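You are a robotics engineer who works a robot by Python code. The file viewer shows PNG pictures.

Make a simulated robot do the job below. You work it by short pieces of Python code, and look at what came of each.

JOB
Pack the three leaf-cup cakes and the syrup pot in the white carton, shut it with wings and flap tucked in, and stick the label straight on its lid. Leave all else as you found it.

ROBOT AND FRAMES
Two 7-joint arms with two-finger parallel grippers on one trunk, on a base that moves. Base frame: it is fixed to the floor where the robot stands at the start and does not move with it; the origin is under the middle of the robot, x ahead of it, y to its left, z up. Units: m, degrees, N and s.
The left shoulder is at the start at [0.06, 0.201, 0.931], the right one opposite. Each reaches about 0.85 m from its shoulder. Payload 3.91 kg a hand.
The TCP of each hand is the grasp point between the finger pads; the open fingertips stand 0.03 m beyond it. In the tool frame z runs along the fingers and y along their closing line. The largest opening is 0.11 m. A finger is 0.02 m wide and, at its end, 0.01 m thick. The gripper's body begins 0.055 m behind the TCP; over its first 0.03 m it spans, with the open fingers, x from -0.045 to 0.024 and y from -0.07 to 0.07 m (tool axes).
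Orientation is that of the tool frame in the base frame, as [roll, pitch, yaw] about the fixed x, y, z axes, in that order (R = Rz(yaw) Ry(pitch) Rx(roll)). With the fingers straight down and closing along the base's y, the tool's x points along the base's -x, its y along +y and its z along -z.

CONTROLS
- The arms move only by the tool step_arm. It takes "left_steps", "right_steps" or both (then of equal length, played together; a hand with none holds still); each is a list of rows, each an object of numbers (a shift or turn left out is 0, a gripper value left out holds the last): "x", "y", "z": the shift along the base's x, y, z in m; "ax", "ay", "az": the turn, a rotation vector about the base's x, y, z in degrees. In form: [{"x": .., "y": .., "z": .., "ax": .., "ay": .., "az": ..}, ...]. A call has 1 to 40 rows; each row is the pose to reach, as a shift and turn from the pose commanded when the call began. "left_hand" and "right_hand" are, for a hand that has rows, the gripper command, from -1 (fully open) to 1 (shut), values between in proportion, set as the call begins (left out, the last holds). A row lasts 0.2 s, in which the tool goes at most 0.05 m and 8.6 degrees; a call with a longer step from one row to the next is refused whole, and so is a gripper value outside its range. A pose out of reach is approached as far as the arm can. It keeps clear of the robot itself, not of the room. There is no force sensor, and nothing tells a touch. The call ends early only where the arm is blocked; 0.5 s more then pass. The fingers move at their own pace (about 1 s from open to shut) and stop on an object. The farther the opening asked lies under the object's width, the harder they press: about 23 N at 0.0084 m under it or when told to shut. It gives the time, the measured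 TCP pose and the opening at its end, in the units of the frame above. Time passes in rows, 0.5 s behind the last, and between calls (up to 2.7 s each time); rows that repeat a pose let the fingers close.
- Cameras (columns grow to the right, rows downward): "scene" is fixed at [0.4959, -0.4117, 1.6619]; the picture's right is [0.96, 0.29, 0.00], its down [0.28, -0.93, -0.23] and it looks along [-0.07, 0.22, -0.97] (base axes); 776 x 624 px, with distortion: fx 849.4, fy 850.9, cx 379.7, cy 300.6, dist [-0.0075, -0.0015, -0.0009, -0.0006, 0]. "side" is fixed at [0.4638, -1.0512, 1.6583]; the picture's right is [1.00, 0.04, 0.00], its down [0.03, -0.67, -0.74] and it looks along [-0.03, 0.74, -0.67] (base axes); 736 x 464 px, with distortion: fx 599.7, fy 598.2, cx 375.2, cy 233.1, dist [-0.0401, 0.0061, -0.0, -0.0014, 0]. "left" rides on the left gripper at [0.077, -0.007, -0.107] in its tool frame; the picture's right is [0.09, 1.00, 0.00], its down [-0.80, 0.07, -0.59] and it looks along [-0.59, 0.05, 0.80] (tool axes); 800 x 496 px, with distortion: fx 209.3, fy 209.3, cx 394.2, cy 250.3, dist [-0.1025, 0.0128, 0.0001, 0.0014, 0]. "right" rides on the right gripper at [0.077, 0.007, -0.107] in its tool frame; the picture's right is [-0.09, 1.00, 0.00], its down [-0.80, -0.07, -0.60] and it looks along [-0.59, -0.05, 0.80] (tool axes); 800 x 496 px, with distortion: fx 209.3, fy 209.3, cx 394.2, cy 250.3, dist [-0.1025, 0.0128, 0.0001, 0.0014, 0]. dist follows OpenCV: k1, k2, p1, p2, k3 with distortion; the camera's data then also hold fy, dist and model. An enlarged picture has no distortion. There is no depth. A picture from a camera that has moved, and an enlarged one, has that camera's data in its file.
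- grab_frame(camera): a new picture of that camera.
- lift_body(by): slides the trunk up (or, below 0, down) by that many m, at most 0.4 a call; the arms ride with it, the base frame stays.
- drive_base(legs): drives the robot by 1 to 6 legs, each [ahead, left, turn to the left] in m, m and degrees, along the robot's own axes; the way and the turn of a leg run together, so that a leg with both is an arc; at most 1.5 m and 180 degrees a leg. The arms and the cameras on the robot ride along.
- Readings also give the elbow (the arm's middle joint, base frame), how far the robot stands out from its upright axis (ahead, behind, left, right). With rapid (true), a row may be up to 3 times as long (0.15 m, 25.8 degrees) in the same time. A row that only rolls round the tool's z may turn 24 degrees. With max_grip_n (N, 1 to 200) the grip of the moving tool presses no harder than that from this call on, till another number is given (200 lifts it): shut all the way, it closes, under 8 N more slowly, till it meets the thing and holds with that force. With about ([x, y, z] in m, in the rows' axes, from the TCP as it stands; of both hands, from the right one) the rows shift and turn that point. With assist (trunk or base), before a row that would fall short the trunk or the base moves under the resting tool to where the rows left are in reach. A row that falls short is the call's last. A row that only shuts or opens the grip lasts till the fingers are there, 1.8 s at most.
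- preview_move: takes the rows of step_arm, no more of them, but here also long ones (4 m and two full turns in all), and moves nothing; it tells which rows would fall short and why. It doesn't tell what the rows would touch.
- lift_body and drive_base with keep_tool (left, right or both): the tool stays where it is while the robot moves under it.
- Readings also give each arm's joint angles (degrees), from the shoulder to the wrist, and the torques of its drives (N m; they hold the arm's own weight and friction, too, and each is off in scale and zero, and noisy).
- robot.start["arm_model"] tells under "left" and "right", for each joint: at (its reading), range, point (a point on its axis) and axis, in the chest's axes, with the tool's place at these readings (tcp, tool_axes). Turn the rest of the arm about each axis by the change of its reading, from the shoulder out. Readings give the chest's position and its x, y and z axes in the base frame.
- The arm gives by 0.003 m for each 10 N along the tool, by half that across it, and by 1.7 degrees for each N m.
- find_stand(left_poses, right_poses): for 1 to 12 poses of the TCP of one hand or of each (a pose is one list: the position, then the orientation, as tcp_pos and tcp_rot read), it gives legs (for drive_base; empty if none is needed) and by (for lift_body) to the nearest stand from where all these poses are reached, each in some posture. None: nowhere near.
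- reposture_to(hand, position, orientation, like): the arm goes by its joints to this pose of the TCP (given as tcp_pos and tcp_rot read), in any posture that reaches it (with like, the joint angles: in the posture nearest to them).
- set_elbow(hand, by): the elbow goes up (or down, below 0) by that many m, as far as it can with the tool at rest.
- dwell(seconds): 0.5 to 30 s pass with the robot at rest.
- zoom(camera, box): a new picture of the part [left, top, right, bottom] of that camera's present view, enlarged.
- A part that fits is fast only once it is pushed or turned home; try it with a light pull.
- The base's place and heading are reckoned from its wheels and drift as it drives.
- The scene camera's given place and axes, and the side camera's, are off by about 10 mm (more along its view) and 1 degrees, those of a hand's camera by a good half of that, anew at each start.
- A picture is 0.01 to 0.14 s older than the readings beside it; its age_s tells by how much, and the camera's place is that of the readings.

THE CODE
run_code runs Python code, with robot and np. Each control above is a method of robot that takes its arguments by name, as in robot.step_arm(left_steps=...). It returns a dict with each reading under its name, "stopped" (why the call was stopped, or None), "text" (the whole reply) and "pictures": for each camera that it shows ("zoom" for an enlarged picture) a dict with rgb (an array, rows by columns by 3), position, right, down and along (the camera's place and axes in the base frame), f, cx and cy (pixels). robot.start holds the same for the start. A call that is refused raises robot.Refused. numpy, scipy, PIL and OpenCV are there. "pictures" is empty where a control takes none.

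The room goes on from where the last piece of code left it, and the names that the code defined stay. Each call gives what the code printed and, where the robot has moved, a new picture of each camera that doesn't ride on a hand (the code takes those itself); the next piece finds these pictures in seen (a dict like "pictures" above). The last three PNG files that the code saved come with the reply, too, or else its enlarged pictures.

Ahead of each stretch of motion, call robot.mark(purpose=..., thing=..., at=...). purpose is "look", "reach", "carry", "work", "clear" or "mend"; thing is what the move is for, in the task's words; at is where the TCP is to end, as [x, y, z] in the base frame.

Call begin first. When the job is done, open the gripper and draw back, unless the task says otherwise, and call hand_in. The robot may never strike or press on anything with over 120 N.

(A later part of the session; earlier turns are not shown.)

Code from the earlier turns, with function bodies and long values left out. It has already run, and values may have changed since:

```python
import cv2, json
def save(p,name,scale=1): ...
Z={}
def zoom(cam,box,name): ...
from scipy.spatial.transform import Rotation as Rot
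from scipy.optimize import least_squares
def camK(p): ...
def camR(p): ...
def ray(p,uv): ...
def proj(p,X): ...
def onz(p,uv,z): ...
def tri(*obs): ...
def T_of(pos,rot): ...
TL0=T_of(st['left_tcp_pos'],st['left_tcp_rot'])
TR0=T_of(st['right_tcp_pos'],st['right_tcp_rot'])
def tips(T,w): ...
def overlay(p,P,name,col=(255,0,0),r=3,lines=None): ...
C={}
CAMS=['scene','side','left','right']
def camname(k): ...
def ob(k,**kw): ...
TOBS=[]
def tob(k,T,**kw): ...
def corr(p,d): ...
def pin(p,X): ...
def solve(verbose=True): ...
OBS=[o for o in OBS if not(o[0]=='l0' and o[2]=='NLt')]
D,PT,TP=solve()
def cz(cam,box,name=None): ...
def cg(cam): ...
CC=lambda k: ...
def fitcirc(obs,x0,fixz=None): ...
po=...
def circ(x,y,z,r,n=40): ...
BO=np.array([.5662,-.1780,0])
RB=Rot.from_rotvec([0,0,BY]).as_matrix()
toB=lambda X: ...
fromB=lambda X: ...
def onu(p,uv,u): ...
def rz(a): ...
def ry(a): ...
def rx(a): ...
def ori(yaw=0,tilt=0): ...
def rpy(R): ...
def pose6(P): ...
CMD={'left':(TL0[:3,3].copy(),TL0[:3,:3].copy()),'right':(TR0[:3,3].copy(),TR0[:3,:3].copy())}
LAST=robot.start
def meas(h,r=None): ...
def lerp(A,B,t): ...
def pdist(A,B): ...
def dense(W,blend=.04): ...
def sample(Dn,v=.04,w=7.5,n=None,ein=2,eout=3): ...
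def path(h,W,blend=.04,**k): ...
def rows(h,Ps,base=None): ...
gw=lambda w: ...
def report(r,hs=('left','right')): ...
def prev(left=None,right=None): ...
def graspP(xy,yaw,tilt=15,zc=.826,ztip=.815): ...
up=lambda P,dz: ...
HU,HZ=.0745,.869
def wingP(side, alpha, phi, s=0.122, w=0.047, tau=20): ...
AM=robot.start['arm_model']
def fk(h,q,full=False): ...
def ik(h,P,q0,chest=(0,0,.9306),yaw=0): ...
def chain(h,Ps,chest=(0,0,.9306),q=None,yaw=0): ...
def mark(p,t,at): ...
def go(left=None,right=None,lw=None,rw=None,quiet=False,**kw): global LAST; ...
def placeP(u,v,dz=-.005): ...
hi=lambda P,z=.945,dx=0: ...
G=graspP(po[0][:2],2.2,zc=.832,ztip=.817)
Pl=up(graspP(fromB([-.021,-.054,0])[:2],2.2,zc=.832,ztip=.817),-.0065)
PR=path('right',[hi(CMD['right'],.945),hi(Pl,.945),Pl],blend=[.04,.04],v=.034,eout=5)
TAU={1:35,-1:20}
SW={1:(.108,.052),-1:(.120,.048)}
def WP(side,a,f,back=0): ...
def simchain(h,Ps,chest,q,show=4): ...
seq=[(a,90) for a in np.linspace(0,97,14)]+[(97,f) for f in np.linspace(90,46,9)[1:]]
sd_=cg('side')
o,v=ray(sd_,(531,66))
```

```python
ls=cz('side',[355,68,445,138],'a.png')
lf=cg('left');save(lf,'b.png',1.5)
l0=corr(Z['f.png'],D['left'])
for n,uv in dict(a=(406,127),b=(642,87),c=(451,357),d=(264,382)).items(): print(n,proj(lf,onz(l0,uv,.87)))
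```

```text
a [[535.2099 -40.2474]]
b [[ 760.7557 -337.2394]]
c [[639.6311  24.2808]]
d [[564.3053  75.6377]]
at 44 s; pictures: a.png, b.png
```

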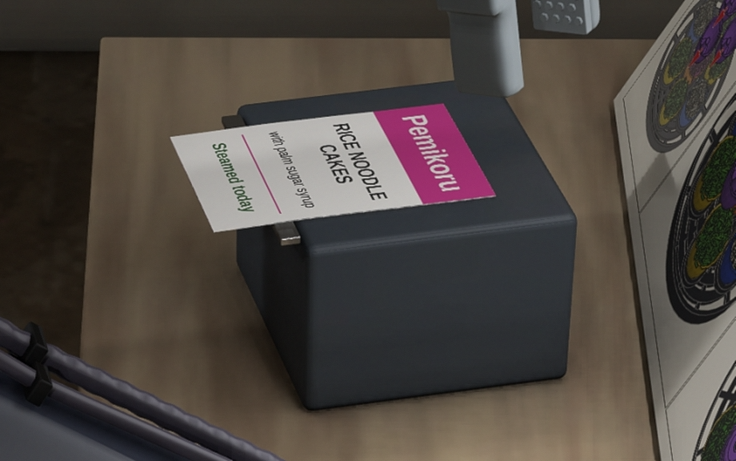

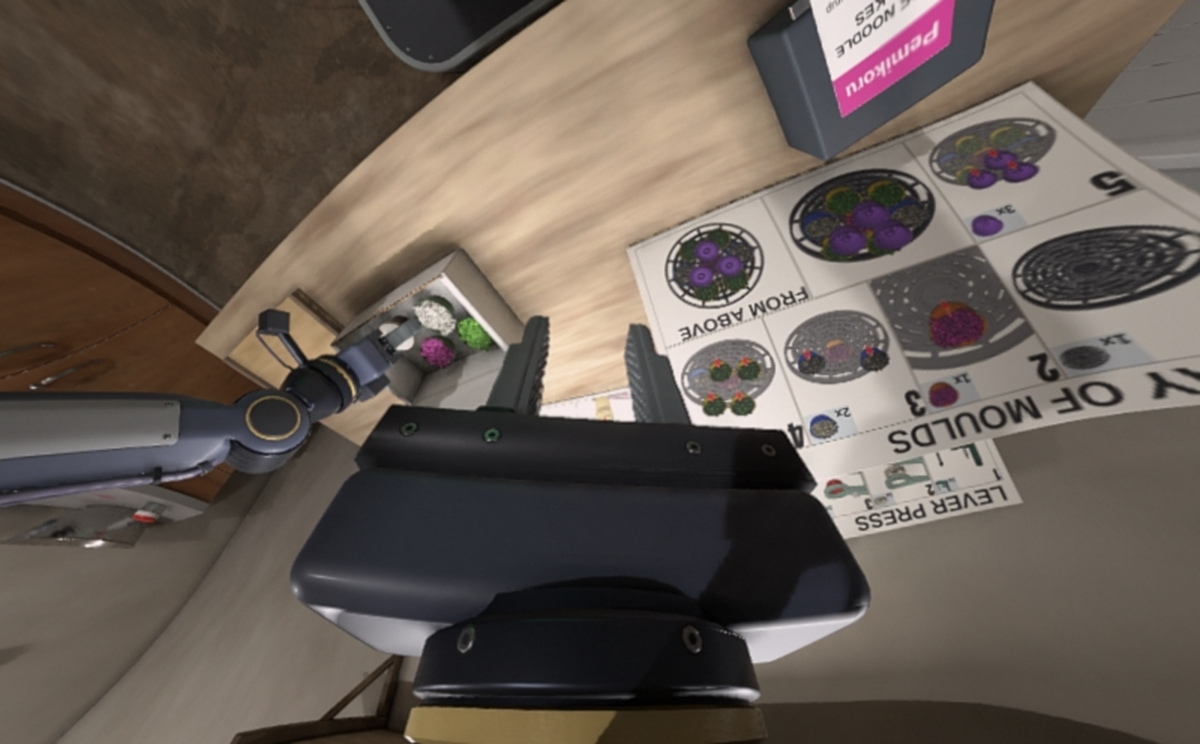

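```python
LB={}
for n,(u1,u2,u3) in dict(a=((406,127),(213,232),None),b=((642,87),(170,137),None),c=((451,357),(443,104),(945/1.5,42/1.5)),d=((264,382),(495,196),(842/1.5,118/1.5)),bar=((326,200),(281,241),None),bar2=((627,148),(222,117),None),dbot=((84,357),(568,378),None)).items():
    o=[(l0,u1),(ls,u2)]+([(lf,u3)] if u3 else [])
    X,e=tri(*o);LB[n]=X;print(n,X,e)
print(np.linalg.norm(LB['a']-LB['b']),np.linalg.norm(LB['a']-LB['d']),np.degrees(np.arctan2(*(LB['d']-LB['a'])[1::-1])),np.degrees(np.arctan2(*(LB['c']-LB['b'])[1::-1])))
def family(h,P,chest,n=40,seed=0):
    rg=np.random.default_rng(seed);lo,hi=np.array(AM[h]['range']).T;out=[]
    for i in range(n):
        q0=rg.uniform(lo*.7,hi*.7);q0[1]=abs(q0[1])
        q,e,a=ik(h,P,q0,chest)
        if e<1 and a<.5 and q[1]>-30 and abs(q[4])<150:
            out.append((np.round(fk(h,q,True)[2][3]+chest,2),np.round(q)))
    out.sort(key=lambda t:t[0][1])
    for o in out[::2]: print('  ',o)
print('left end, base here');family('left',WP(1,97,46),np.array([0,0,1.03]))
print('left end, base -0.12');family('left',WP(1,97,46),np.array([0,-.12,1.03]))
```

```text
a [0.3937 0.2938 0.8766] [0.0001 0.0001]
b [0.3733 0.3617 0.8795] [0.0001 0.0001]
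c [0.4814 0.3953 0.8786] [0.0008 0.0005 0.0004]
d [0.5033 0.3275 0.8757] [0.0013 0.0007 0.0018]
bar [0.4204 0.2804 0.8811] [0.0001 0.0001]
bar2 [0.393  0.3817 0.8777] [0.0002 0.0002]
dbot [0.5353 0.321  0.7973] [0.0007 0.0007]
0.07100478024010898 0.11462227931056741 17.10146137295461 17.243441793297684
left end, base here
   (array([ 0.06, -0.13,  1.11]), array([-90.,  96., -61., 101.,  85., -20.,   1.]))
   (array([ 0.02, -0.13,  1.01]), array([-97., 113., -75., 101., -18.,   1., 118.]))
   (array([ 0.08, -0.12,  1.14]), array([-87.,  91., -55., 101.,  81., -27.,  -1.]))
   (array([ 0.22, -0.01,  1.23]), array([-59.,  70., -18., 101.,  64., -62., -16.]))
   (array([0.25, 0.01, 1.23]), array([-52.,  69., -10., 101.,  60., -69., -20.]))
   (array([0.28, 0.03, 1.23]), array([ -46.,   68.,   -2.,  101., -123.,   74.,  157.]))
   (array([0.28, 0.04, 1.22]), array([-44.,  68.,   0., 101.,  56., -76., -24.]))
   (array([0.31, 0.07, 1.21]), array([-37.,  69.,   9., 101.,  51., -82., -29.]))
   (array([0.32, 0.08, 1.2 ]), array([ -33.,   69.,   14.,  101., -132.,   85.,  149.]))
   (array([0.33, 0.09, 1.2 ]), array([-31.,  70.,  16., 101.,  47., -86., -32.]))
   (array([0.34, 0.1 , 1.19]), array([-29.,  70.,  18., 101.,  46., -87., -34.]))
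   (array([0.37, 0.13, 1.15]), array([-19.,  75.,  31., 101.,  37., -95., -43.]))
   (array([0.36, 0.13, 1.16]), array([-21.,  74.,  29., 101.,  39., -94., -41.]))
   (array([0.38, 0.14, 1.13]), array([-16.,  77.,  35., 101.,  34., -97., -46.]))
   (array([0.38, 0.15, 1.12]), array([-14.,  78.,  38., 101.,  31., -99., -48.]))
   (array([0.38, 0.15, 1.12]), array([ -13.,   79.,   39.,  101., -149.,   99.,  131.]))
   (array([0.38, 0.2 , 0.92]), array([   7.,  108.,   71.,  101.,   -8., -107.,  -88.]))
   (array([0.38, 0.2 , 0.91]), array([   7.,  109.,   72.,  101.,  -10., -107.,  -89.]))
left end, base -0.12
   (array([ 0.06, -0.26,  1.03]), array([-89., 111., -74., 118.,  13., -24.,  85.]))
   (array([ 0.15, -0.2 ,  1.19]), array([-74.,  81., -52., 118.,  45., -43.,  26.]))
   (array([ 0.2 , -0.15,  1.23]), array([ -63.,   70.,  -39.,  118., -134.,   55., -168.]))
   (array([ 0.28, -0.04,  1.25]), array([-41.,  61., -14., 118.,  43., -72.,  -8.]))
   (array([ 0.3 , -0.02,  1.25]), array([-35.,  60.,  -7., 118.,  41., -76., -12.]))
   (array([0.32, 0.02, 1.24]), array([ -26.,   59.,    3.,  118., -142.,   81.,  161.]))
   (array([0.32, 0.03, 1.23]), array([ -25.,   59.,    5.,  118., -143.,   82.,  160.]))
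   (array([0.33, 0.05, 1.22]), array([-20.,  60.,  10., 118.,  36., -85., -23.]))
   (array([0.34, 0.05, 1.22]), array([-19.,  60.,  11., 118.,  35., -85., -24.]))
   (array([0.35, 0.08, 1.2 ]), array([ -11.,   62.,   19.,  118., -148.,   89.,  150.]))
   (array([0.36, 0.09, 1.19]), array([ -8.,  63.,  23., 118.,  30., -91., -33.]))
   (array([0.35, 0.09, 1.19]), array([ -10.,   62.,   21.,  118., -149.,   90.,  148.]))
   (array([0.36, 0.11, 1.18]), array([ -4.,  64.,  27., 118.,  28., -93., -37.]))
   (array([0.37, 0.13, 1.15]), array([  0.,  67.,  33., 118.,  25., -95., -42.]))
   (array([0.38, 0.16, 1.11]), array([  7.,  72.,  41., 118.,  19., -99., -50.]))
   (array([0.37, 0.2 , 0.99]), array([  22.,   89.,   59.,  118.,    1., -103.,  -75.]))
   (array([0.34, 0.2 , 0.88]), array([  30.,  107.,   71.,  118.,  -14., -101.,  -96.]))
at 44 s; pictures: none, as the robot has not moved
```

```python
mark('clear','syrup pot',Pl[0]+[0,0,.11])
go(rw=.061)
before={h:meas(h)[0].copy() for h in CMD}
r=robot.lift_body(by=.11);LAST=r;print(r['text'])
for h in CMD: CMD[h]=(CMD[h][0]+[0,0,.11],CMD[h][1])
report(r)
```

```text
t 44.7 stopped None chest z 0.9318
right [ 0.542  -0.2344  0.8403] err mm [-1.5 -1.5  0.8] deg 0.3 w 0.0613 q [-6.3, 30.4, -7.7, 94.7, -22.8, 41.6, 10.8] elb [0.2305, -0.2834, 1.2123]
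time_s: 46.6
left_tcp_pos: [0.5, 0.1124, 1.1899]
left_tcp_rot: [-179.8, 9.8, 150.3]
left_grip_width: 0.0401
left_joint angles: [-26.2, 24.0, -2.2, 66.2, -16.3, 88.3, -6.8]
left_joint torques: [-4.48, -9.21, 1.92, -6.46, 0.07, 0.01, 0.19]
left_elbow: [0.1843, 0.2524, 1.3483]
right_tcp_pos: [0.5406, -0.2324, 0.9492]
right_tcp_rot: [-179.9, 15.2, -178.0]
right_grip_width: 0.0613
right_joint angles: [-5.5, 30.2, -6.3, 94.7, -23.8, 42.1, 11.7]
right_joint torques: [-4.99, -13.08, 1.9, -5.68, -0.02, -0.15, -0.02]
right_elbow: [0.2298, -0.2857, 1.3203]
trunk travel left (down, up): [-0.485, 0.105]
robot x, y, heading: [-0.0003, 0.0008, 0.0]
stands out: [0.57, 0.287, 0.324, 0.35]
chest position: [0.0017, 0.0007, 1.0383]
chest axes: [[1.0, 0.0, -0.0021], [0.0, 1.0, 0.0002], [0.0021, -0.0002, 1.0]]
t 46.6 stopped None chest z 1.0383
left [0.5    0.1124 1.1899] err mm [ 0.   2.4 -0.1] deg 0.4 w 0.0401 q [-26.2, 24.0, -2.2, 66.2, -16.3, 88.3, -6.8] elb [0.1843, 0.2524, 1.3483]
right [ 0.5406 -0.2324  0.9492] err mm [-2.9  0.5 -0.3] deg 0.3 w 0.0613 q [-5.5, 30.2, -6.3, 94.7, -23.8, 42.1, 11.7] elb [0.2298, -0.2857, 1.3203]
at 47 s; pictures: scene, side
```

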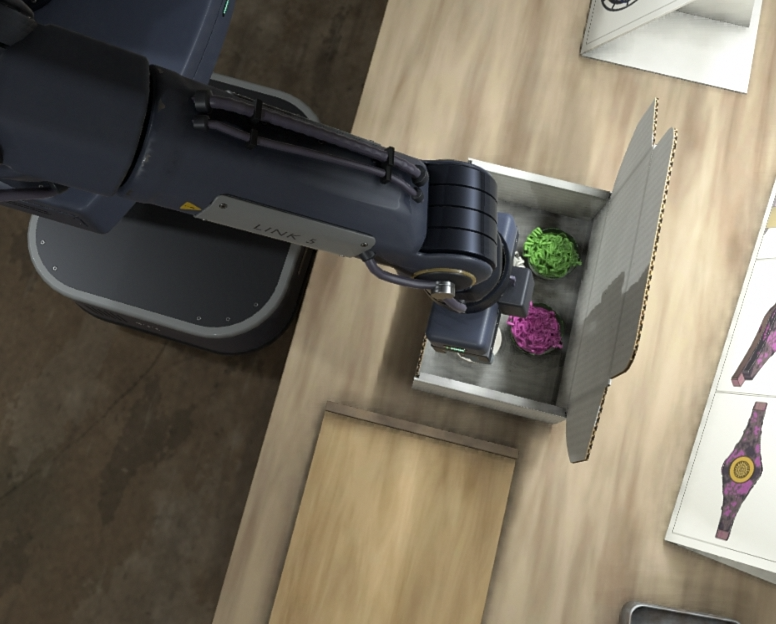

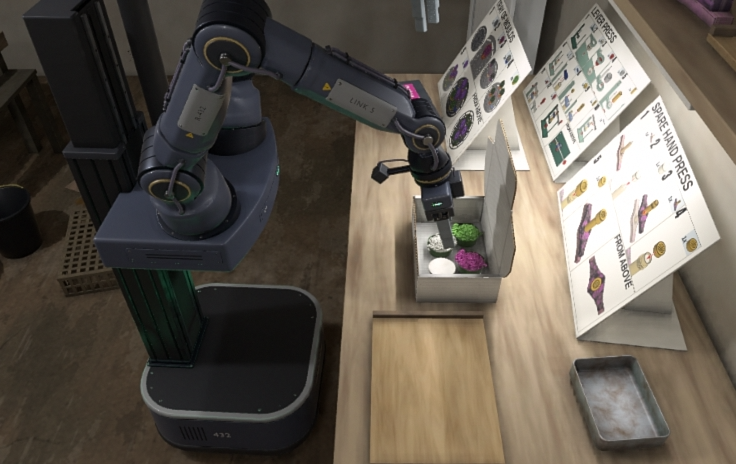

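```python
CMD['right']=(CMD['right'][0]+[-.0018,0,0],CMD['right'][1]);CMD['left']=(CMD['left'][0]+[.0006,.0012,-.0004],CMD['left'][1])
def handboxes(h,w):
    B={}
    for s,n in((1,'+'),(-1,'-')):
        f=lambda a,b:tuple(sorted((s*(w/2+a),s*(w/2+b))))
        B['tip'+n]=((-.01,.01),f(0,.01),(.005,.03));B['fin'+n]=((-.011,.011),f(0,.014),(-.04,.005));B['mnt'+n]=((-.013,.013),f(0,.017),(-.055,-.04))
    B['body']=((-.024,.024),(-.068,.068),(-.11,-.055));B['bulge']=((-.046,-.024),(-.02,.02),(-.125,-.07))
    B['wrist']=((-.04,.04),(-.04,.04),(-.25,-.11));cy=-.007 if h=='left' else .007
    B['cam']=((.03,.105),(cy-.017,cy+.017),(-.14,-.10))
    return B
def panel(poly,n=.004):
    poly=np.array(poly);from matplotlib.path import Path
    g=np.mgrid[poly[:,0].min():poly[:,0].max()+1e-9:n,poly[:,1].min():poly[:,1].max()+1e-9:n].reshape(2,-1).T
    return g
def polypts(poly,n=.004):
    poly=np.array(poly,float);g=np.mgrid[poly[:,0].min():poly[:,0].max():n,poly[:,1].min():poly[:,1].max():n].reshape(2,-1).T
    c=poly.astype(np.float32)*1000;g=g[[cv2.pointPolygonTest(c,(float(a*1000),float(b*1000)),False)>=0 for a,b in g]]
    e=[a+(b-a)*t for a,b in zip(poly,np.roll(poly,-1,0)) for t in np.linspace(0,1,int(np.linalg.norm(b-a)/.002)+2)]
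    return np.vstack([g,e])
WING=[(.002,0),(.004,.011),(.018,.029),(.043,.047),(.062,.058),(.116,.058),(.139,0)]
FLAP=[(-.1005,0),(-.1005,.038),(-.094,.054),(-.087,.059),(.087,.059),(.094,.054),(.1005,.038),(.1005,0)]
wp_=polypts(WING);fp_=polypts(FLAP);lp_=polypts([(-.105,0),(.105,0),(.105,.145),(-.105,.145)],.006)
LS=.145
def lidT(f,X): return fromB(np.array([HU,0,HZ])+np.atleast_2d(X)@ry(-(90-f)).T)
def wingT(sd,a,f,sw):
    sw=np.atleast_2d(sw);return lidT(f,np.array([0,sd*.105,0])+np.c_[-sw[:,1],0*sw[:,0],sw[:,0]]@rz(sd*(a-90)).T)
def flapT(b,f,vd):
    vd=np.atleast_2d(vd);return lidT(f,np.array([0,0,LS])+np.c_[0*vd[:,0],vd[:,0],vd[:,1]]@ry(-b).T)
def carton(f,aL,aR,b):
    o=dict(lid=lidT(f,np.c_[0*lp_[:,0],lp_]),wL=wingT(1,aL,f,wp_),wR=wingT(-1,aR,f,wp_),flap=flapT(b,f,fp_))
    t=np.linspace(-1,1,90)
    o['rim']=fromB(np.vstack([np.c_[.075*t,s*v+0*t,.8685+0*t] for s in(1,-1) for v in(.1085,.1165)]+[np.c_[u+0*t,.1165*t,z+0*t] for u in(-.075,-.072) for z in(.8685,.85,.83)]))
    return o
def clear(h,P,w,parts,thr=.008):
    out=[]
    for pn,X in parts.items():
        L=(X-P[0])@P[1]
        for bn,b in handboxes(h,w).items():
            b=np.array(b);d=np.maximum(b[:,0]-L,L-b[:,1]);dd=np.linalg.norm(np.maximum(d,0),axis=1)+np.minimum(d.max(1),0)
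            if dd.min()<thr: out.append((pn,bn,round(float(dd.min())*1000,1)))
    return out
def hpts(h,P,w):
    o=[]
    for b in handboxes(h,w).values():
        o.append(np.array(np.meshgrid(*[np.linspace(a,c,max(2,int((c-a)/.012)+1)) for a,c in b])).reshape(3,-1).T)
    return np.vstack(o)@P[1].T+P[0]
for a,f in[(0,90),(50,90),(97,90),(97,65),(97,46)]:
    for h,sd in(('left',1),('right',-1)):
        c=carton(f,a,a,0);c.pop('wL' if sd>0 else 'wR');print(a,f,h,clear(h,WP(sd,a,f),.003,c,.012),'zmin %.3f'%hpts(h,WP(sd,a,f),.003)[:,2].min())
    print('  hands',clear('left',WP(1,a,f),.003,{'R':hpts('right',WP(-1,a,f),.003)},.1)[:20:4])
for b in(40,70,90,97,104): print(b,clear('left',WP(1,97,46),.003,{'flap':carton(46,97,97,b)['flap']},.012))
PL=path('left',[WP(1,0,90,.06)],v=.08,w=16,ein=0,eout=0);PR=path('right',[(np.array([.56,-.33,1.05]),lerp(CMD['right'],WP(-1,0,90),.5)[1]),WP(-1,0,90,.06)],v=.08,w=16,ein=0,eout=0)
n=max(len(PL),len(PR));PL+=[PL[-1]]*(n-len(PL));PR+=[PR[-1]]*(n-len(PR))
r=prev(PL+[WP(1,a,f) for a,f in seq],PR+[WP(-1,a,f) for a,f in seq]);print(r.keys())
```

```text
0 90 left [] zmin 0.947
0 90 right [] zmin 0.957
  hands []
50 90 left [] zmin 0.947
50 90 right [] zmin 0.957
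  hands []
97 90 left [] zmin 0.947
97 90 right [] zmin 0.957
  hands [('R', 'body', 49.4)]
97 65 left [] zmin 0.904
97 65 right [] zmin 0.929
  hands [('R', 'body', 49.4)]
97 46 left [] zmin 0.827
97 46 right [] zmin 0.872
  hands [('R', 'body', 49.4)]
40 []
70 [('flap', 'body', 1.3)]
90 [('flap', 'fin+', 9.8), ('flap', 'mnt+', 11.3), ('flap', 'fin-', 2.7), ('flap', 'mnt-', 4.1)]
97 [('flap', 'fin+', 7.3), ('flap', 'fin-', -0.9), ('flap', 'mnt-', 10.3)]
104 [('flap', 'fin+', 6.2), ('flap', 'fin-', -3.7)]
right hand would fall short: row 6 (row 6: joint 4 at its end (1 is at the shoulder); short by 0.006 m and 3.0 degrees; another posture of the arm reaches the last pose; with assist the robot looks for a place from which the rows are in reach)
dict_keys(['stopped', 'text', 'right hand would fall short', 'pictures'])
at 47 s; pictures: scene, side
```

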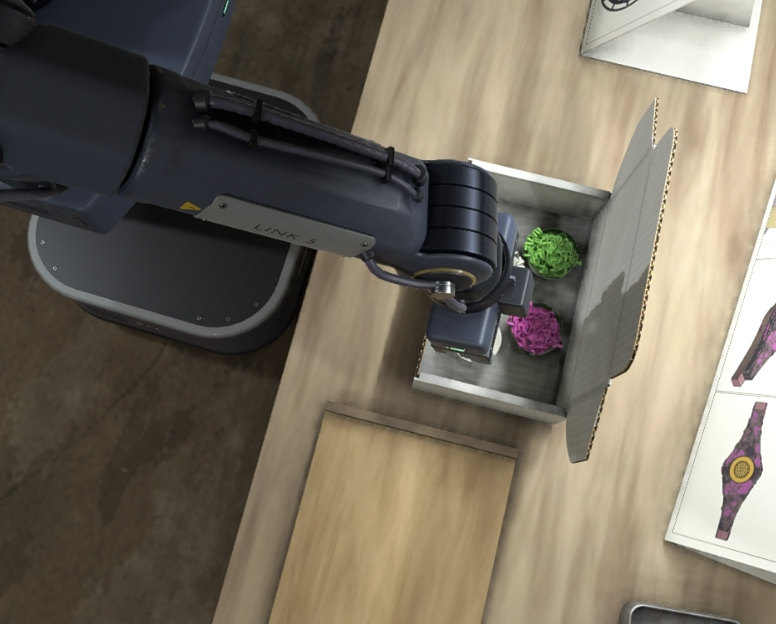

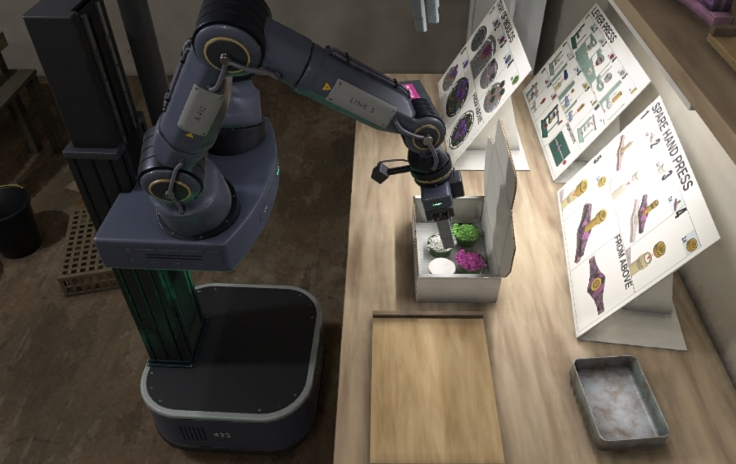

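```python
for tau,s,w in[(35,.100,.054),(38,.102,.054),(40,.104,.054),(40,.100,.056),(45,.104,.056)]:
    TAU[1]=tau;SW[1]=(s,w)
    for f in(48,44):
        P=WP(1,96,f);c=carton(f,96,96,0)
        print(tau,s,w,f,'zmin %.3f'%hpts('left',P,.003)[:,2].min(),clear('left',P,.003,{'rim':c['rim']},.02),[min([x[2] for x in clear('left',P,.003,{'flap':carton(f,96,96,b)['flap']},.03)]+[30]) for b in(60,70,80,95,100,105)])
```

```text
35 0.1 0.054 48 zmin 0.827 [] [9.3, 6.1, 3.1, 5.3, 4.0, 2.0]
35 0.1 0.054 44 zmin 0.812 [('rim', 'tip+', 16.1), ('rim', 'fin+', 18.7), ('rim', 'tip-', 19.4)] [9.3, 6.1, 3.1, 5.3, 4.0, 2.0]
38 0.102 0.054 48 zmin 0.823 [] [13.2, 7.9, 5.9, 7.0, 4.4, 2.2]
38 0.102 0.054 44 zmin 0.807 [('rim', 'tip+', 18.9)] [13.2, 7.9, 5.9, 7.0, 4.4, 2.2]
40 0.104 0.054 48 zmin 0.820 [] [16.3, 8.9, 8.3, 6.9, 4.1, 1.8]
40 0.104 0.054 44 zmin 0.805 [] [16.3, 8.9, 8.3, 6.9, 4.1, 1.8]
40 0.1 0.056 48 zmin 0.816 [] [15.0, 12.6, 7.7, 10.7, 8.2, 5.8]
40 0.1 0.056 44 zmin 0.800 [('rim', 'tip+', 17.1), ('rim', 'fin+', 17.6), ('rim', 'mnt+', 18.7), ('rim', 'body', 19.5)] [15.0, 12.6, 7.7, 10.7, 8.2, 5.8]
45 0.104 0.056 48 zmin 0.809 [] [22.6, 15.9, 13.1, 11.0, 7.9, 5.1]
45 0.104 0.056 44 zmin 0.794 [('rim', 'mnt+', 18.4), ('rim', 'mnt-', 19.6), ('rim', 'body', 18.7)] [22.6, 15.9, 13.1, 11.0, 7.9, 5.1]
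at 47 s; pictures: none, as the robot has not moved
```

```python
TAU={1:36,-1:15};SW={1:(.101,.053),-1:(.120,.046)}
def tiltabout(P,ang,k=.03):
    c=P[0]+k*P[1][:,2];R=RB@ry(-ang)@RB.T@P[1];return c-k*R[:,2],R
preR=tiltabout(WP(-1,0,90,.045),13);preL=WP(1,0,90,.05)
midR=(np.array([.565,-.315,1.035]),lerp(CMD['right'],preR,.7)[1])
PR=path('right',[midR,preR],blend=.05,v=.035,w=7.8);PL=path('left',[preL],n=len(PR))
c=carton(90,0,0,0)
for i,(a,b) in enumerate(zip(PL,PR)): print(i,a[0],b[0],clear('left',a,.03,c,.012),clear('right',b,.06 if i<4 else .03,c,.012))
seq=[(a,90) for a in np.linspace(0,96,12)]+[(96,f) for f in np.linspace(90,45.5,9)[1:]]
r=prev(PL+[WP(1,a,f) for a,f in seq],PR+[WP(-1,a,f) for a,f in seq])
```

```text
0 [0.5041 0.1086 1.1848] [ 0.5426 -0.236   0.9527] [] []
1 [0.5112 0.1033 1.1753] [ 0.5444 -0.2423  0.9593] [] []
2 [0.5219 0.0953 1.1609] [ 0.5471 -0.2517  0.969 ] [] []
3 [0.5325 0.0874 1.1466] [ 0.5497 -0.2611  0.9788] [] []
4 [0.5431 0.0795 1.1323] [ 0.5524 -0.2704  0.9886] [] []
5 [0.5537 0.0716 1.1179] [ 0.555  -0.2798  0.9983] [] []
6 [0.5644 0.0636 1.1036] [ 0.5583 -0.2891  1.0077] [] []
7 [0.575  0.0557 1.0893] [ 0.5634 -0.298   1.016 ] [] []
8 [0.5856 0.0478 1.0749] [ 0.5706 -0.3065  1.023 ] [] []
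9 [0.5963 0.0399 1.0606] [ 0.5804 -0.3146  1.0285] [] []
10 [0.6069 0.0319 1.0463] [ 0.5933 -0.322   1.032 ] [] []
11 [0.6175 0.024  1.0319] [ 0.6103 -0.3287  1.033 ] [] []
12 [0.6255 0.0181 1.0212] [ 0.6253 -0.3333  1.0324] [] []
13 [0.6308 0.0141 1.014 ] [ 0.6353 -0.3364  1.0319] [] []
14 [0.6335 0.0121 1.0105] [ 0.6404 -0.3379  1.0317] [] []
every row is in reach
at 47 s; pictures: scene, side
```

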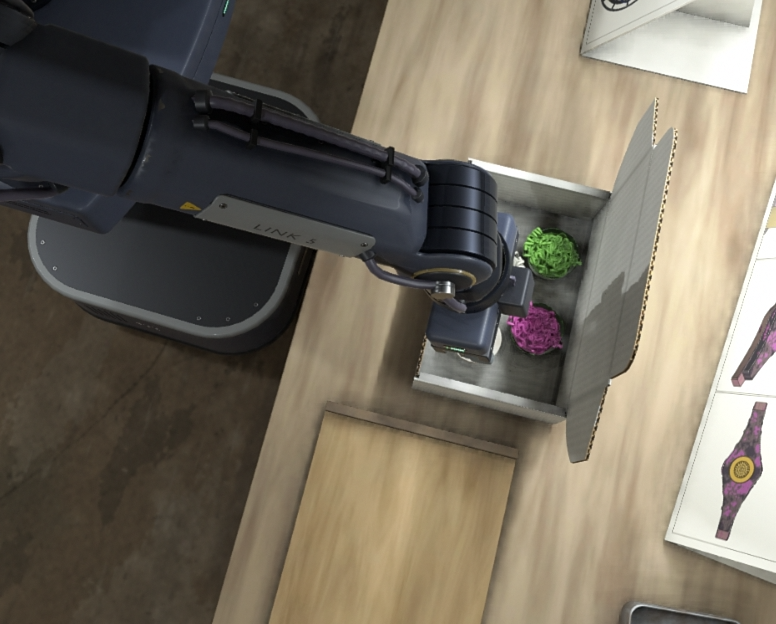

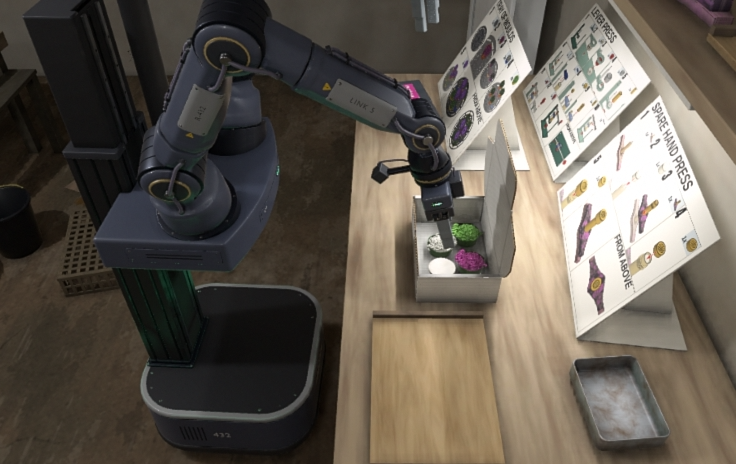

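```python
A_=np.array([.571,.123,.80]);B_=np.array([.7245,.125,1.072]);t=np.linspace(0,1,50)
poster=np.vstack([A_+np.outer(t,B_-A_)+RB@[0,y,0] for y in np.arange(0,.2,.006)])
print([clear('left',P,.03,{'poster':poster},.05) for P in(preL,WP(1,0,90),WP(1,15,90))])
mark('reach','wings of the carton',WP(-1,0,90)[0])
go(PL,PR,lw=.03,rw=.03)
def drawc(p,name,f,aL,aR,b,extra=None):
    P=[];L=[]
    def add(X,closed=True):
        n=len(P);P.extend(X);L.extend([(n+i,n+(i+1)%len(X)) for i in range(len(X)-(0 if closed else 1))])
    add(wingT(1,aL,f,WING));add(wingT(-1,aR,f,WING));add(flapT(b,f,FLAP))
    add(fromB([[-.075,-.1165,.8685],[.075,-.1165,.8685],[.075,.1165,.8685],[-.075,.1165,.8685]]))
    P=np.array(P);dep=(P-p['position'])@p['along'];L=[(a,b_) for a,b_ in L if dep[a]>.02 and dep[b_]>.02]
    overlay(p,P,name,lines=L,r=0)
zl=cz('left',[300,130,500,290]);zr=cz('right',[300,130,500,290])
drawc(zl,'a.png',90,0,0,0);drawc(zr,'b.png',90,0,0,0)
```

```text
[[('poster', 'body', 39.5)], [('poster', 'wrist', 48.7), ('poster', 'cam', 33.7)], []]
t 50.2 stopped None chest z 1.0392
left [0.6335 0.0129 1.012 ] err mm [0.  0.8 1.5] deg 0.1 w 0.0304 q [-3.4, 55.8, 18.8, 51.3, -0.3, 69.1, -74.5] elb [0.3395, 0.2479, 1.2237]
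right [ 0.6405 -0.3382  1.0314] err mm [ 0.1 -0.3 -0.3] deg 0.4 w 0.0305 q [20.7, 45.1, 20.9, 46.2, -17.3, 78.2, -101.4] elb [0.2856, -0.3622, 1.2332]
at 50 s; pictures: scene, side, a.png, b.png
```

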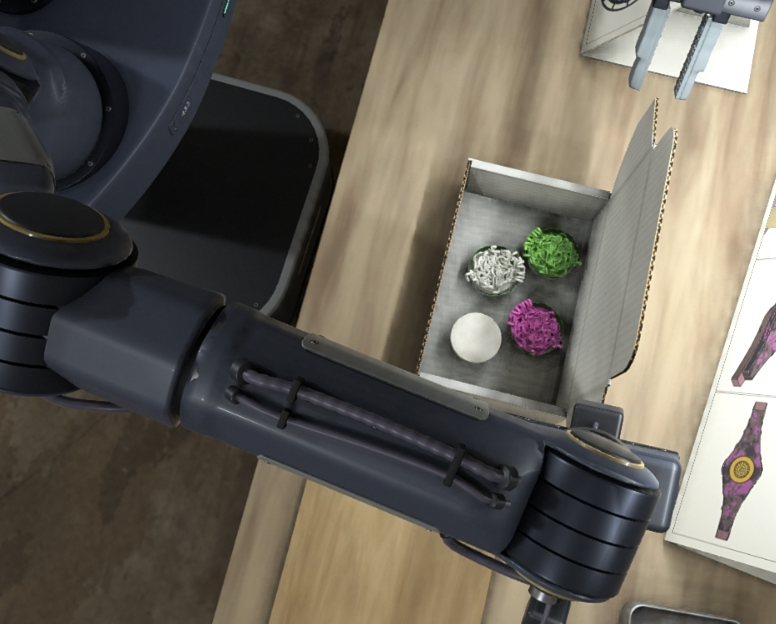

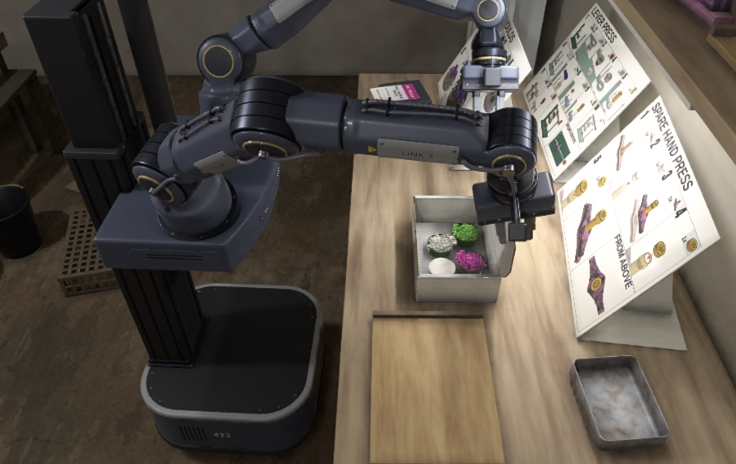

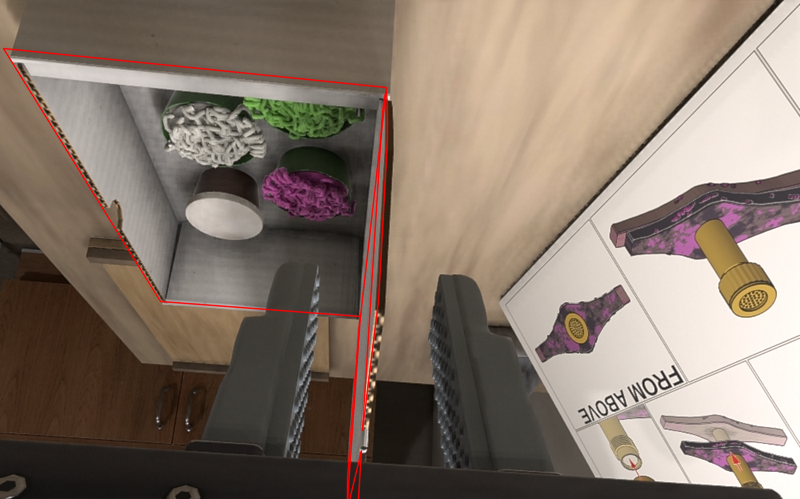

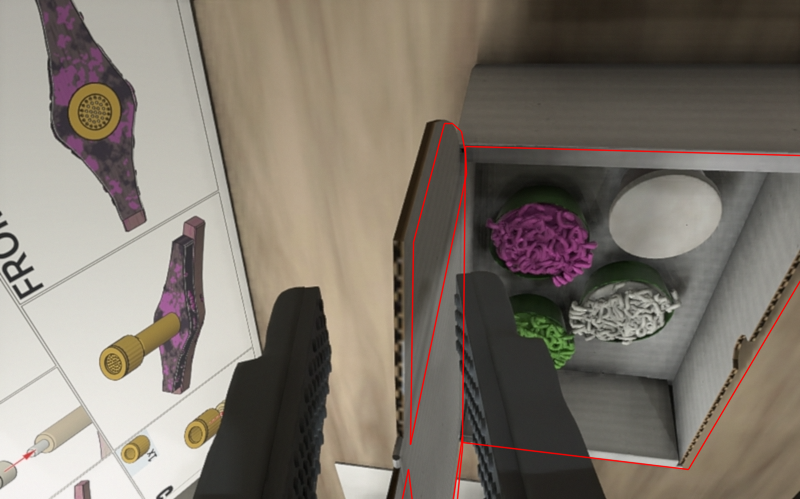

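```python
TL1=np.eye(4);TL1[:3,3],TL1[:3,:3]=meas('left');TR1=np.eye(4);TR1[:3,3],TR1[:3,:3]=meas('right')
C['l4']=cz('left',[270,135,420,285],'a.png')['raw'];C['r4']=cz('right',[370,140,520,285],'b.png')['raw'];C['s6']=cz('scene',[610,0,740,125],'c.png')['raw']
for k in('l4','r4'): print(k,{i:np.round(proj(CC(k),PT[i])[0]) for i in('NLt','NRt','NLi','NRi','FLi','FRi','FRb','NLb','LW','RW','TrN')})
```

```text
l4 {'NLt': array([168.,  37.]), 'NRt': array([333., 304.]), 'NLi': array([191.,  57.]), 'NRi': array([337., 299.]), 'FLi': array([562.,  93.]), 'FRi': array([540., 316.]), 'FRb': array([551., 238.]), 'NLb': array([212., -96.]), 'LW': array([564., 301.]), 'RW': array([532., 491.]), 'TrN': array([253., 254.])}
r4 {'NLt': array([558., 481.]), 'NRt': array([761., 139.]), 'NLi': array([554., 474.]), 'NRi': array([734., 157.]), 'FLi': array([315., 445.]), 'FRi': array([323., 144.]), 'FRb': array([332.,  38.]), 'NLb': array([547., 391.]), 'LW': array([287., 655.]), 'RW': array([254., 228.]), 'TrN': array([1062.,  -51.])}
at 50 s; pictures: a.png, b.png, c.png
```

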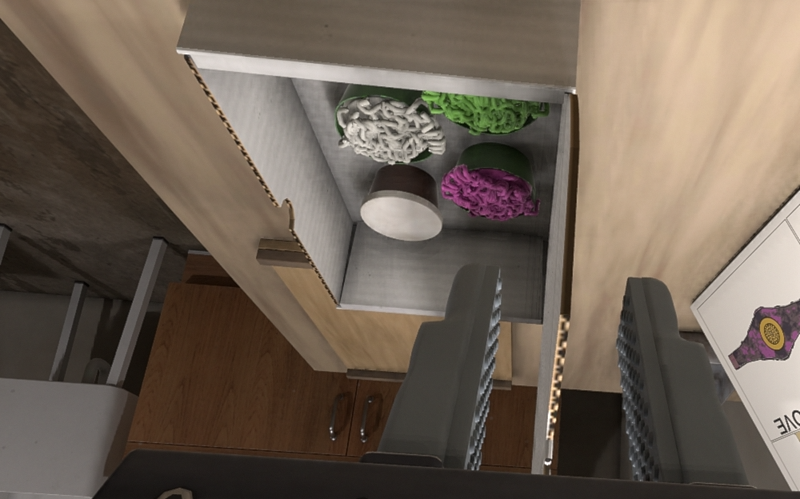

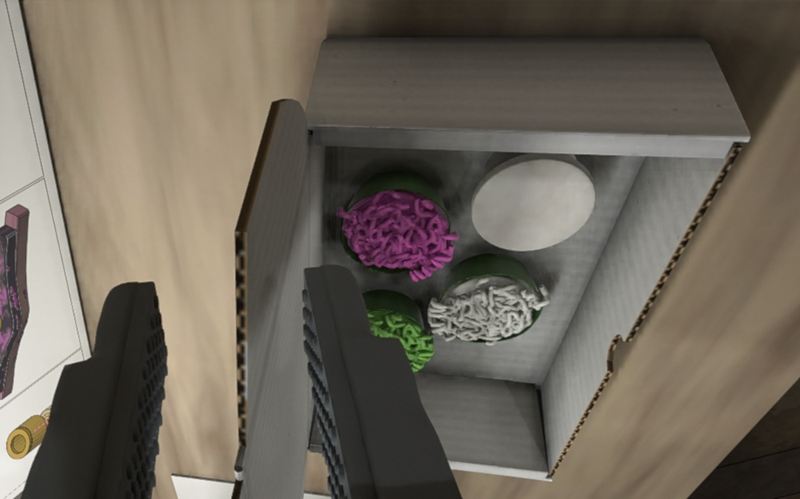

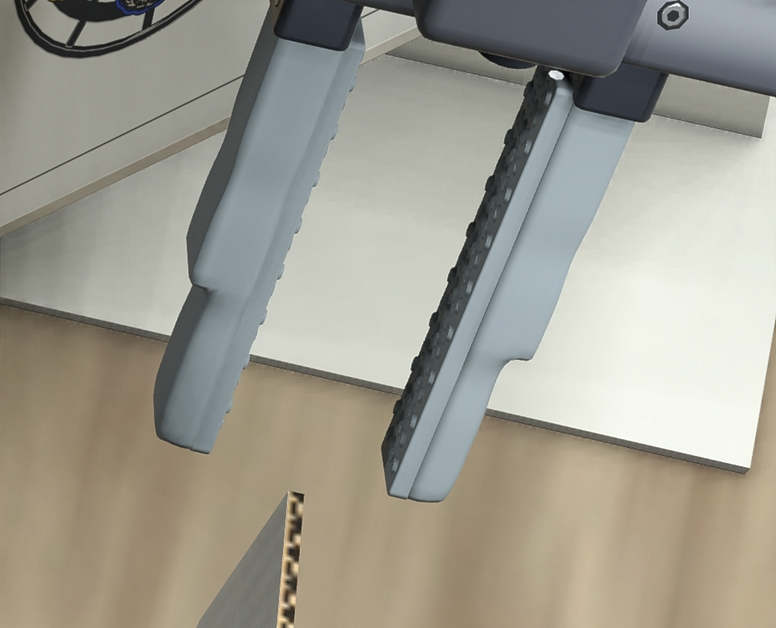

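```python
ob('l4',NLt=(177,49),NRt=(337,308),NRi=(341,303),NLi=(197,67),LW=(564,318),TrN=(257,260))
ob('r4',NRt=(750,139),NRi=(725,157),NLt=(551,480),FRb=(324,39),NRb=(709,40),RW=(241,233),FRi=(313,146))
def shiftT(T,dy): 
    S=T.copy();S[:3,3]+=T[:3,1]*dy;return S
dw=.055-.0152
tob('l4',shiftT(TL1,dw),tMa=(499,265));tob('l4',shiftT(TL1,-dw),tPa=(627,277))
tob('r4',shiftT(TR1,dw),tMa=(154,282));tob('r4',shiftT(TR1,-dw),tPa=(305,268))
tob('s6',shiftT(TL1,dw),tMb=(210,453));tob('s6',shiftT(TL1,-dw),tPb=(390,495))
ob('s6',LW=(296,492))
D,PT,TP=solve()
for i in('NLt','NRt','NLi','NRi','FLi','FRi','FRb','FLf','LW','RW'): print(i,toB(PT[i]))
```

```text
cost 45.30633945931396 271
scene [-0.0034 -0.0015 -0.0258] [-0.1043 -0.3191 -0.3988]
side [-0.0087 -0.0045  0.0082] [0.3398 0.1561 0.3017]
left [ 0.0013  0.0043 -0.0107] [ 0.0302 -0.1841  0.1742]
right [-0.0024 -0.0045  0.0033] [ 0.6494  0.322  -0.4249]
B1 [-0.1551 -0.2001  0.257 ]
FLf [ 0.6332 -0.0682  0.8075]
FLi [ 0.6354 -0.0666  0.8744]
FRb [ 0.648  -0.2923  0.8058]
FRi [ 0.6435 -0.2847  0.8744]
L1 [0.1636 0.194  0.2572]
L2 [0.2015 0.1563 0.2572]
L3 [0.2141 0.1078 0.2571]
LW [ 0.6354 -0.0116  0.9915]
NLb [ 0.4885 -0.065   0.8059]
NLi [ 0.4926 -0.0728  0.8744]
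NLt [ 0.4882 -0.0644  0.8743]
NRb [ 0.4971 -0.2981  0.8063]
NRi [ 0.5008 -0.2898  0.8734]
NRt [ 0.4967 -0.2977  0.8741]
R1 [ 0.1148 -0.2122  0.2571]
R2 [ 0.163  -0.1996  0.257 ]
R3 [ 0.201  -0.1617  0.257 ]
RW [ 0.6487 -0.3387  0.99  ]
StC [0.7569 0.2137 0.8065]
StF [0.7699 0.1311 0.8065]
StP [0.5798 0.1324 0.8153]
TrF [ 0.6176 -0.3293  0.823 ]
TrN [ 0.4182 -0.337   0.8218]
pot [ 0.4563 -0.4008  0.8413]
[ 0.0055 -0.0701 -0.0519  0.0063 -0.0554 -0.0916  0.0096  0.0249]
[(('l1', 'pot'), array([0.9, 2.1])), (('l1', 'TrN'), array([-1.8,  1.1])), (('l4', 'TrN'), array([-0.3, -1.5])), (('r1', 'tPa'), array([-1.8, -0.2])), (('r1', 'tPb'), array([-1.8, -0.8])), (('l4', 'tMa'), array([ 2.5, -1.2])), (('l4', 'tPa'), array([ 1.6, -1.9])), (('r4', 'tMa'), array([6.3, 0.1])), (('r4', 'tPa'), array([2.5, 0.9])), (('s6', 'tMb'), array([ 1.4, -1.3])), (('s6', 'tPb'), array([-0.2, -1.8]))]
NLt [-0.0736  0.1165  0.8743]
NRt [-0.074  -0.117   0.8741]
NLi [-0.0695  0.108   0.8744]
NRi [-0.0696 -0.1092  0.8734]
FLi [0.0735 0.1086 0.8744]
FRi [ 0.0732 -0.1096  0.8744]
FRb [ 0.0773 -0.1173  0.8058]
FLf [0.0712 0.1071 0.8075]
LW [0.0755 0.1636 0.9915]
RW [ 0.0763 -0.1638  0.99  ]
at 50 s; pictures: none, as the robot has not moved
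```

```python
def intool(T,X): return (X-T[:3,3])@T[:3,:3]
for n,(a,b) in dict(railfar=((553,266),(421,159)),railnear=((203,178),(268,155)),mountbot=((433,395),(382,221)),step=((402,528),(375,343)),tipA=((268,556),(307,412)),tipB=((397,585),(372,414))).items():
    X,e=tri((CC('s_tipL'),a),(CC('d_tipL'),b));print(n,intool(TL0,X),e)
cz('left',[345,195,415,265],'a.png');cz('right',[345,195,425,265],'b.png');cz('side',[455,55,535,125],'c.png')
```

```text
railfar [-0.0233 -0.0535 -0.0593] [0.0001 0.0001]
railnear [ 0.0222 -0.0547 -0.0601] [0.0001 0.0001]
mountbot [-0.0125 -0.0688 -0.0471] [0.0001 0.0001]
step [-0.0112 -0.0679 -0.0035] [0.0003 0.0003]
tipA [ 0.0085 -0.0645  0.0251] [0.0004 0.0004]
tipB [-0.0109 -0.0633  0.0259] [0.0004 0.0004]
at 50 s; pictures: a.png, b.png, c.png
```

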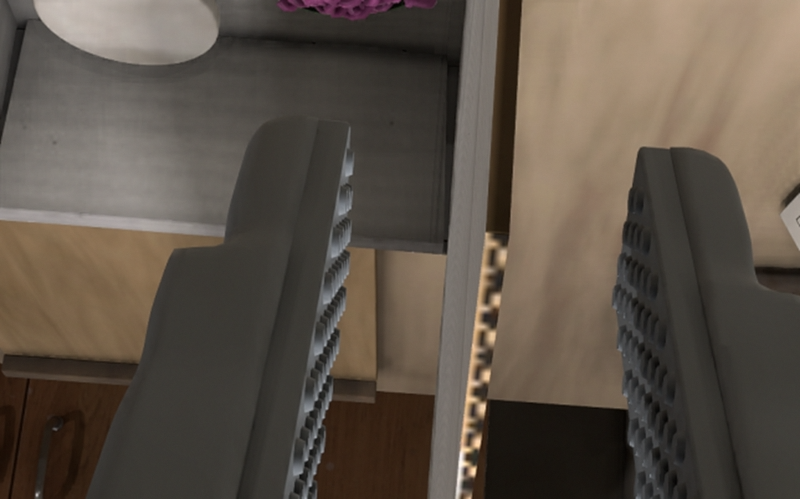

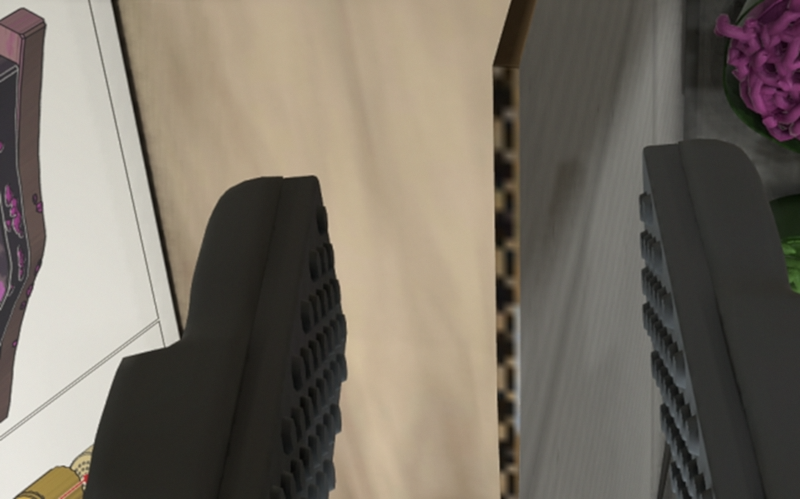

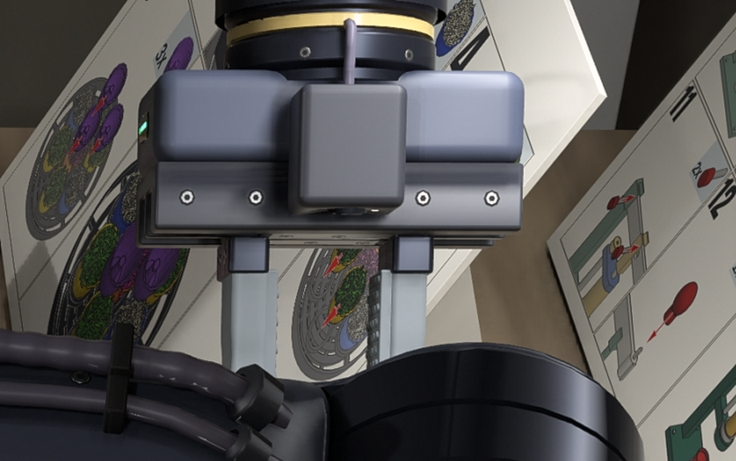

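```python
tob('s_tipL',TL0,railF=(553,266),railN=(203,178));tob('d_tipL',TL0,railF=(421,159),railN=(268,155))
POSEK={'l4':'L1','s6':'L1','r4':'R1','s_tipL':'L0','d_tipL':'L0','d_tipR':'R0'}
for k in C:
    if k not in POSEK and k[0] in'lr': POSEK[k]='L0' if k[0]=='l' else 'R0'
POSES={'L0':TL0,'R0':TR0,'L1':TL1,'R1':TR1}
def solve(verbose=True):
    ids=sorted({o[2] for o in OBS}); ids=[i for i in ids if sum(o[2]==i for o in OBS)>1]
    X0=[tri(*[(C[o[0]],o[1]) for o in OBS if o[2]==i])[0] for i in ids];pk_=list(POSES);ne=11
    x0=np.r_[np.zeros(24),np.ravel(X0),[.006,-.07,-.04, .012,-.07,-.09, .0095,.03,.056,.023,-.055],np.zeros(6*len(pk_))]
    def unpack(x):
        D={c:x[6*j:6*j+6] for j,c in enumerate(CAMS)}
        P={i:x[24+3*j:27+3*j] for j,i in enumerate(ids)}
        e=x[24+3*len(ids):][:ne];N={k:x[24+3*len(ids)+ne+6*j:][:6] for j,k in enumerate(pk_)}
        A=np.array
        TP=dict(scA=e[:3],scB=e[:3]*[-1,1,1],led=e[3:6],tPa=A([e[6],e[8],e[7]]),tPb=A([-e[6],e[8],e[7]]),tMa=A([e[6],-e[8],e[7]]),tMb=A([-e[6],-e[8],e[7]]),railN=A([e[9],e[10],-.055]),railF=A([-e[9],e[10],-.055]))
        return D,P,TP,e,N
    def res(x,det=False):
        D,P,TP,e,N=unpack(x);r=[];lab=[]
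        cc={k:corr(C[k],D[camname(k)]) for k in {o[0] for o in OBS+TOBS}}
        NR={k:Rot.from_rotvec(N[k][3:]).as_matrix() for k in N}
        for k,uv,i in OBS:
            if i in P:
                X=P[i]
                if k[0] in'lr': n=POSEK[k];o=POSES[n][:3,3];X=NR[n].T@(X-o-N[n][:3])+o
                r+=list((pin(cc[k],X)-uv)/2.);lab.append((k,i))
        for k,uv,i,T in TOBS:
            X=T[:3,:3]@TP[i]+T[:3,3]
            if k[0] in'sd': n=POSEK[k];o=POSES[n][:3,3];X=NR[n]@(X-o)+o+N[n][:3]
            r+=list((pin(cc[k],X)-uv)/2.5);lab.append((k,i))
        if det: return [(l,np.round(r[2*j:2*j+2],1)) for j,l in enumerate(lab) if np.hypot(*r[2*j:2*j+2])>1.5]
        for c in CAMS:
            k=1 if c in('scene','side') else .55
            r+=list(D[c][:3]/(np.array([.007,.007,.012])*k))+list(D[c][3:]/np.radians(.7*k))
        for n in N.values(): r+=list(n[:3]/.0007)+list(n[3:]/np.radians(.15))
        for a in('R2','R3','L1','L2','L3','B1'): r.append((P[a][2]-P['R1'][2])/.001)
        for a in('NRt','FLi','NLi','NRi','FRi'): r.append((P[a][2]-P['NLt'][2])/.001)
        for a in('NRb','FRb'): r.append((P[a][2]-P['NLb'][2])/.001)
        r+=list((P['NLt'][:2]-P['NLb'][:2])/.002)+list((P['NRt'][:2]-P['NRb'][:2])/.002)
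        r+=[(e[6]-.0095)/.001,(e[7]-.03)/.0003,(e[8]-.056)/.001]
        return np.array(r)
    s=least_squares(res,x0,loss='soft_l1',x_scale=.01)
    D,P,TP,e,N=unpack(s.x)
    if verbose:
        print('cost',s.cost,len(s.fun))
        for c in CAMS: print(c,D[c][:3],np.degrees(D[c][3:]))
        print(e);print({k:np.round(np.r_[v[:3]*1000,np.degrees(v[3:])],1) for k,v in N.items()}); print(res(s.x,True))
    return D,P,TP
D,PT,TP=solve()
for i in('NLt','NRt','NLi','NRi','FLi','FRi','FRb','FLf','LW','RW'): print(i,toB(PT[i]))
```

```text
cost 32.860477793233905 304
scene [-0.0015 -0.     -0.0213] [-0.1369 -0.1627 -0.5054]
side [-0.0074 -0.0023  0.0103] [0.3843 0.2357 0.1812]
left [ 0.0015  0.0019 -0.0089] [-0.0993 -0.1483  0.0595]
right [-0.0023 -0.0068  0.0054] [ 0.4527  0.3833 -0.4193]
[ 0.0055 -0.0709 -0.0485  0.0065 -0.0559 -0.0878  0.0097  0.03    0.0559  0.0228 -0.0543]
{'L0': array([ 0.8,  0.2,  0.3,  0. , -0. ,  0.1]), 'R0': array([ 0.3, -0.4,  0.1, -0. , -0.1, -0. ]), 'L1': array([-0.1,  0.3, -0.4,  0.1, -0. , -0.1]), 'R1': array([-1.3, -0. , -0.1,  0. ,  0.1,  0. ])}
[(('l1', 'pot'), array([1.3, 1.7])), (('l1', 'TrN'), array([-1.3,  0.8])), (('l4', 'tPa'), array([ 2.2, -1.3])), (('r4', 'tMa'), array([3.9, 0.3])), (('r4', 'tPa'), array([3.4, 0.7]))]
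NLt [-0.0738  0.1163  0.87  ]
NRt [-0.0745 -0.1172  0.87  ]
NLi [-0.0697  0.1078  0.87  ]
NRi [-0.0701 -0.1095  0.8693]
FLi [0.0731 0.1079 0.8701]
FRi [ 0.0726 -0.11    0.8702]
FRb [ 0.0766 -0.1178  0.8015]
FLf [0.0707 0.1064 0.8031]
LW [0.0755 0.1625 0.9875]
RW [ 0.0757 -0.1642  0.9866]
at 50 s; pictures: none, as the robot has not moved
```

```python
BO=BO+[.0008,-.0005,0];HZ=.8702;HU=.0748
PR=path('right',[WP(-1,0,90)],v=.015,w=4,ein=1,eout=1);PL=path('left',[WP(1,0,90)],n=len(PR),ein=1,eout=1)
c=carton(90,0,0,0)
print([(clear('left',a,.03,c,.006),clear('right',b,.03,c,.006)) for a,b in zip(PL,PR)])
go(PL,PR,lw=.02,rw=.02)
cz('left',[330,170,450,290],'a.png');cz('right',[330,170,450,290],'b.png')
```

```text
[([], []), ([], []), ([], []), ([], []), ([], [])]
t 52.2 stopped None chest z 1.0392
left [ 0.6361 -0.0174  0.9717] err mm [0.4 0.3 0.5] deg 0.1 w 0.0201 q [-5.1, 60.5, 18.3, 51.5, -0.9, 64.1, -74.1] elb [0.3542, 0.2348, 1.2013]
right [ 0.6471 -0.3269  0.9905] err mm [-0.4 -0.4  0.3] deg 0.3 w 0.0199 q [15.4, 58.2, 17.4, 28.0, -19.7, 94.6, -99.9] elb [0.3364, -0.3342, 1.1822]
at 52 s; pictures: scene, side, a.png, b.png
```

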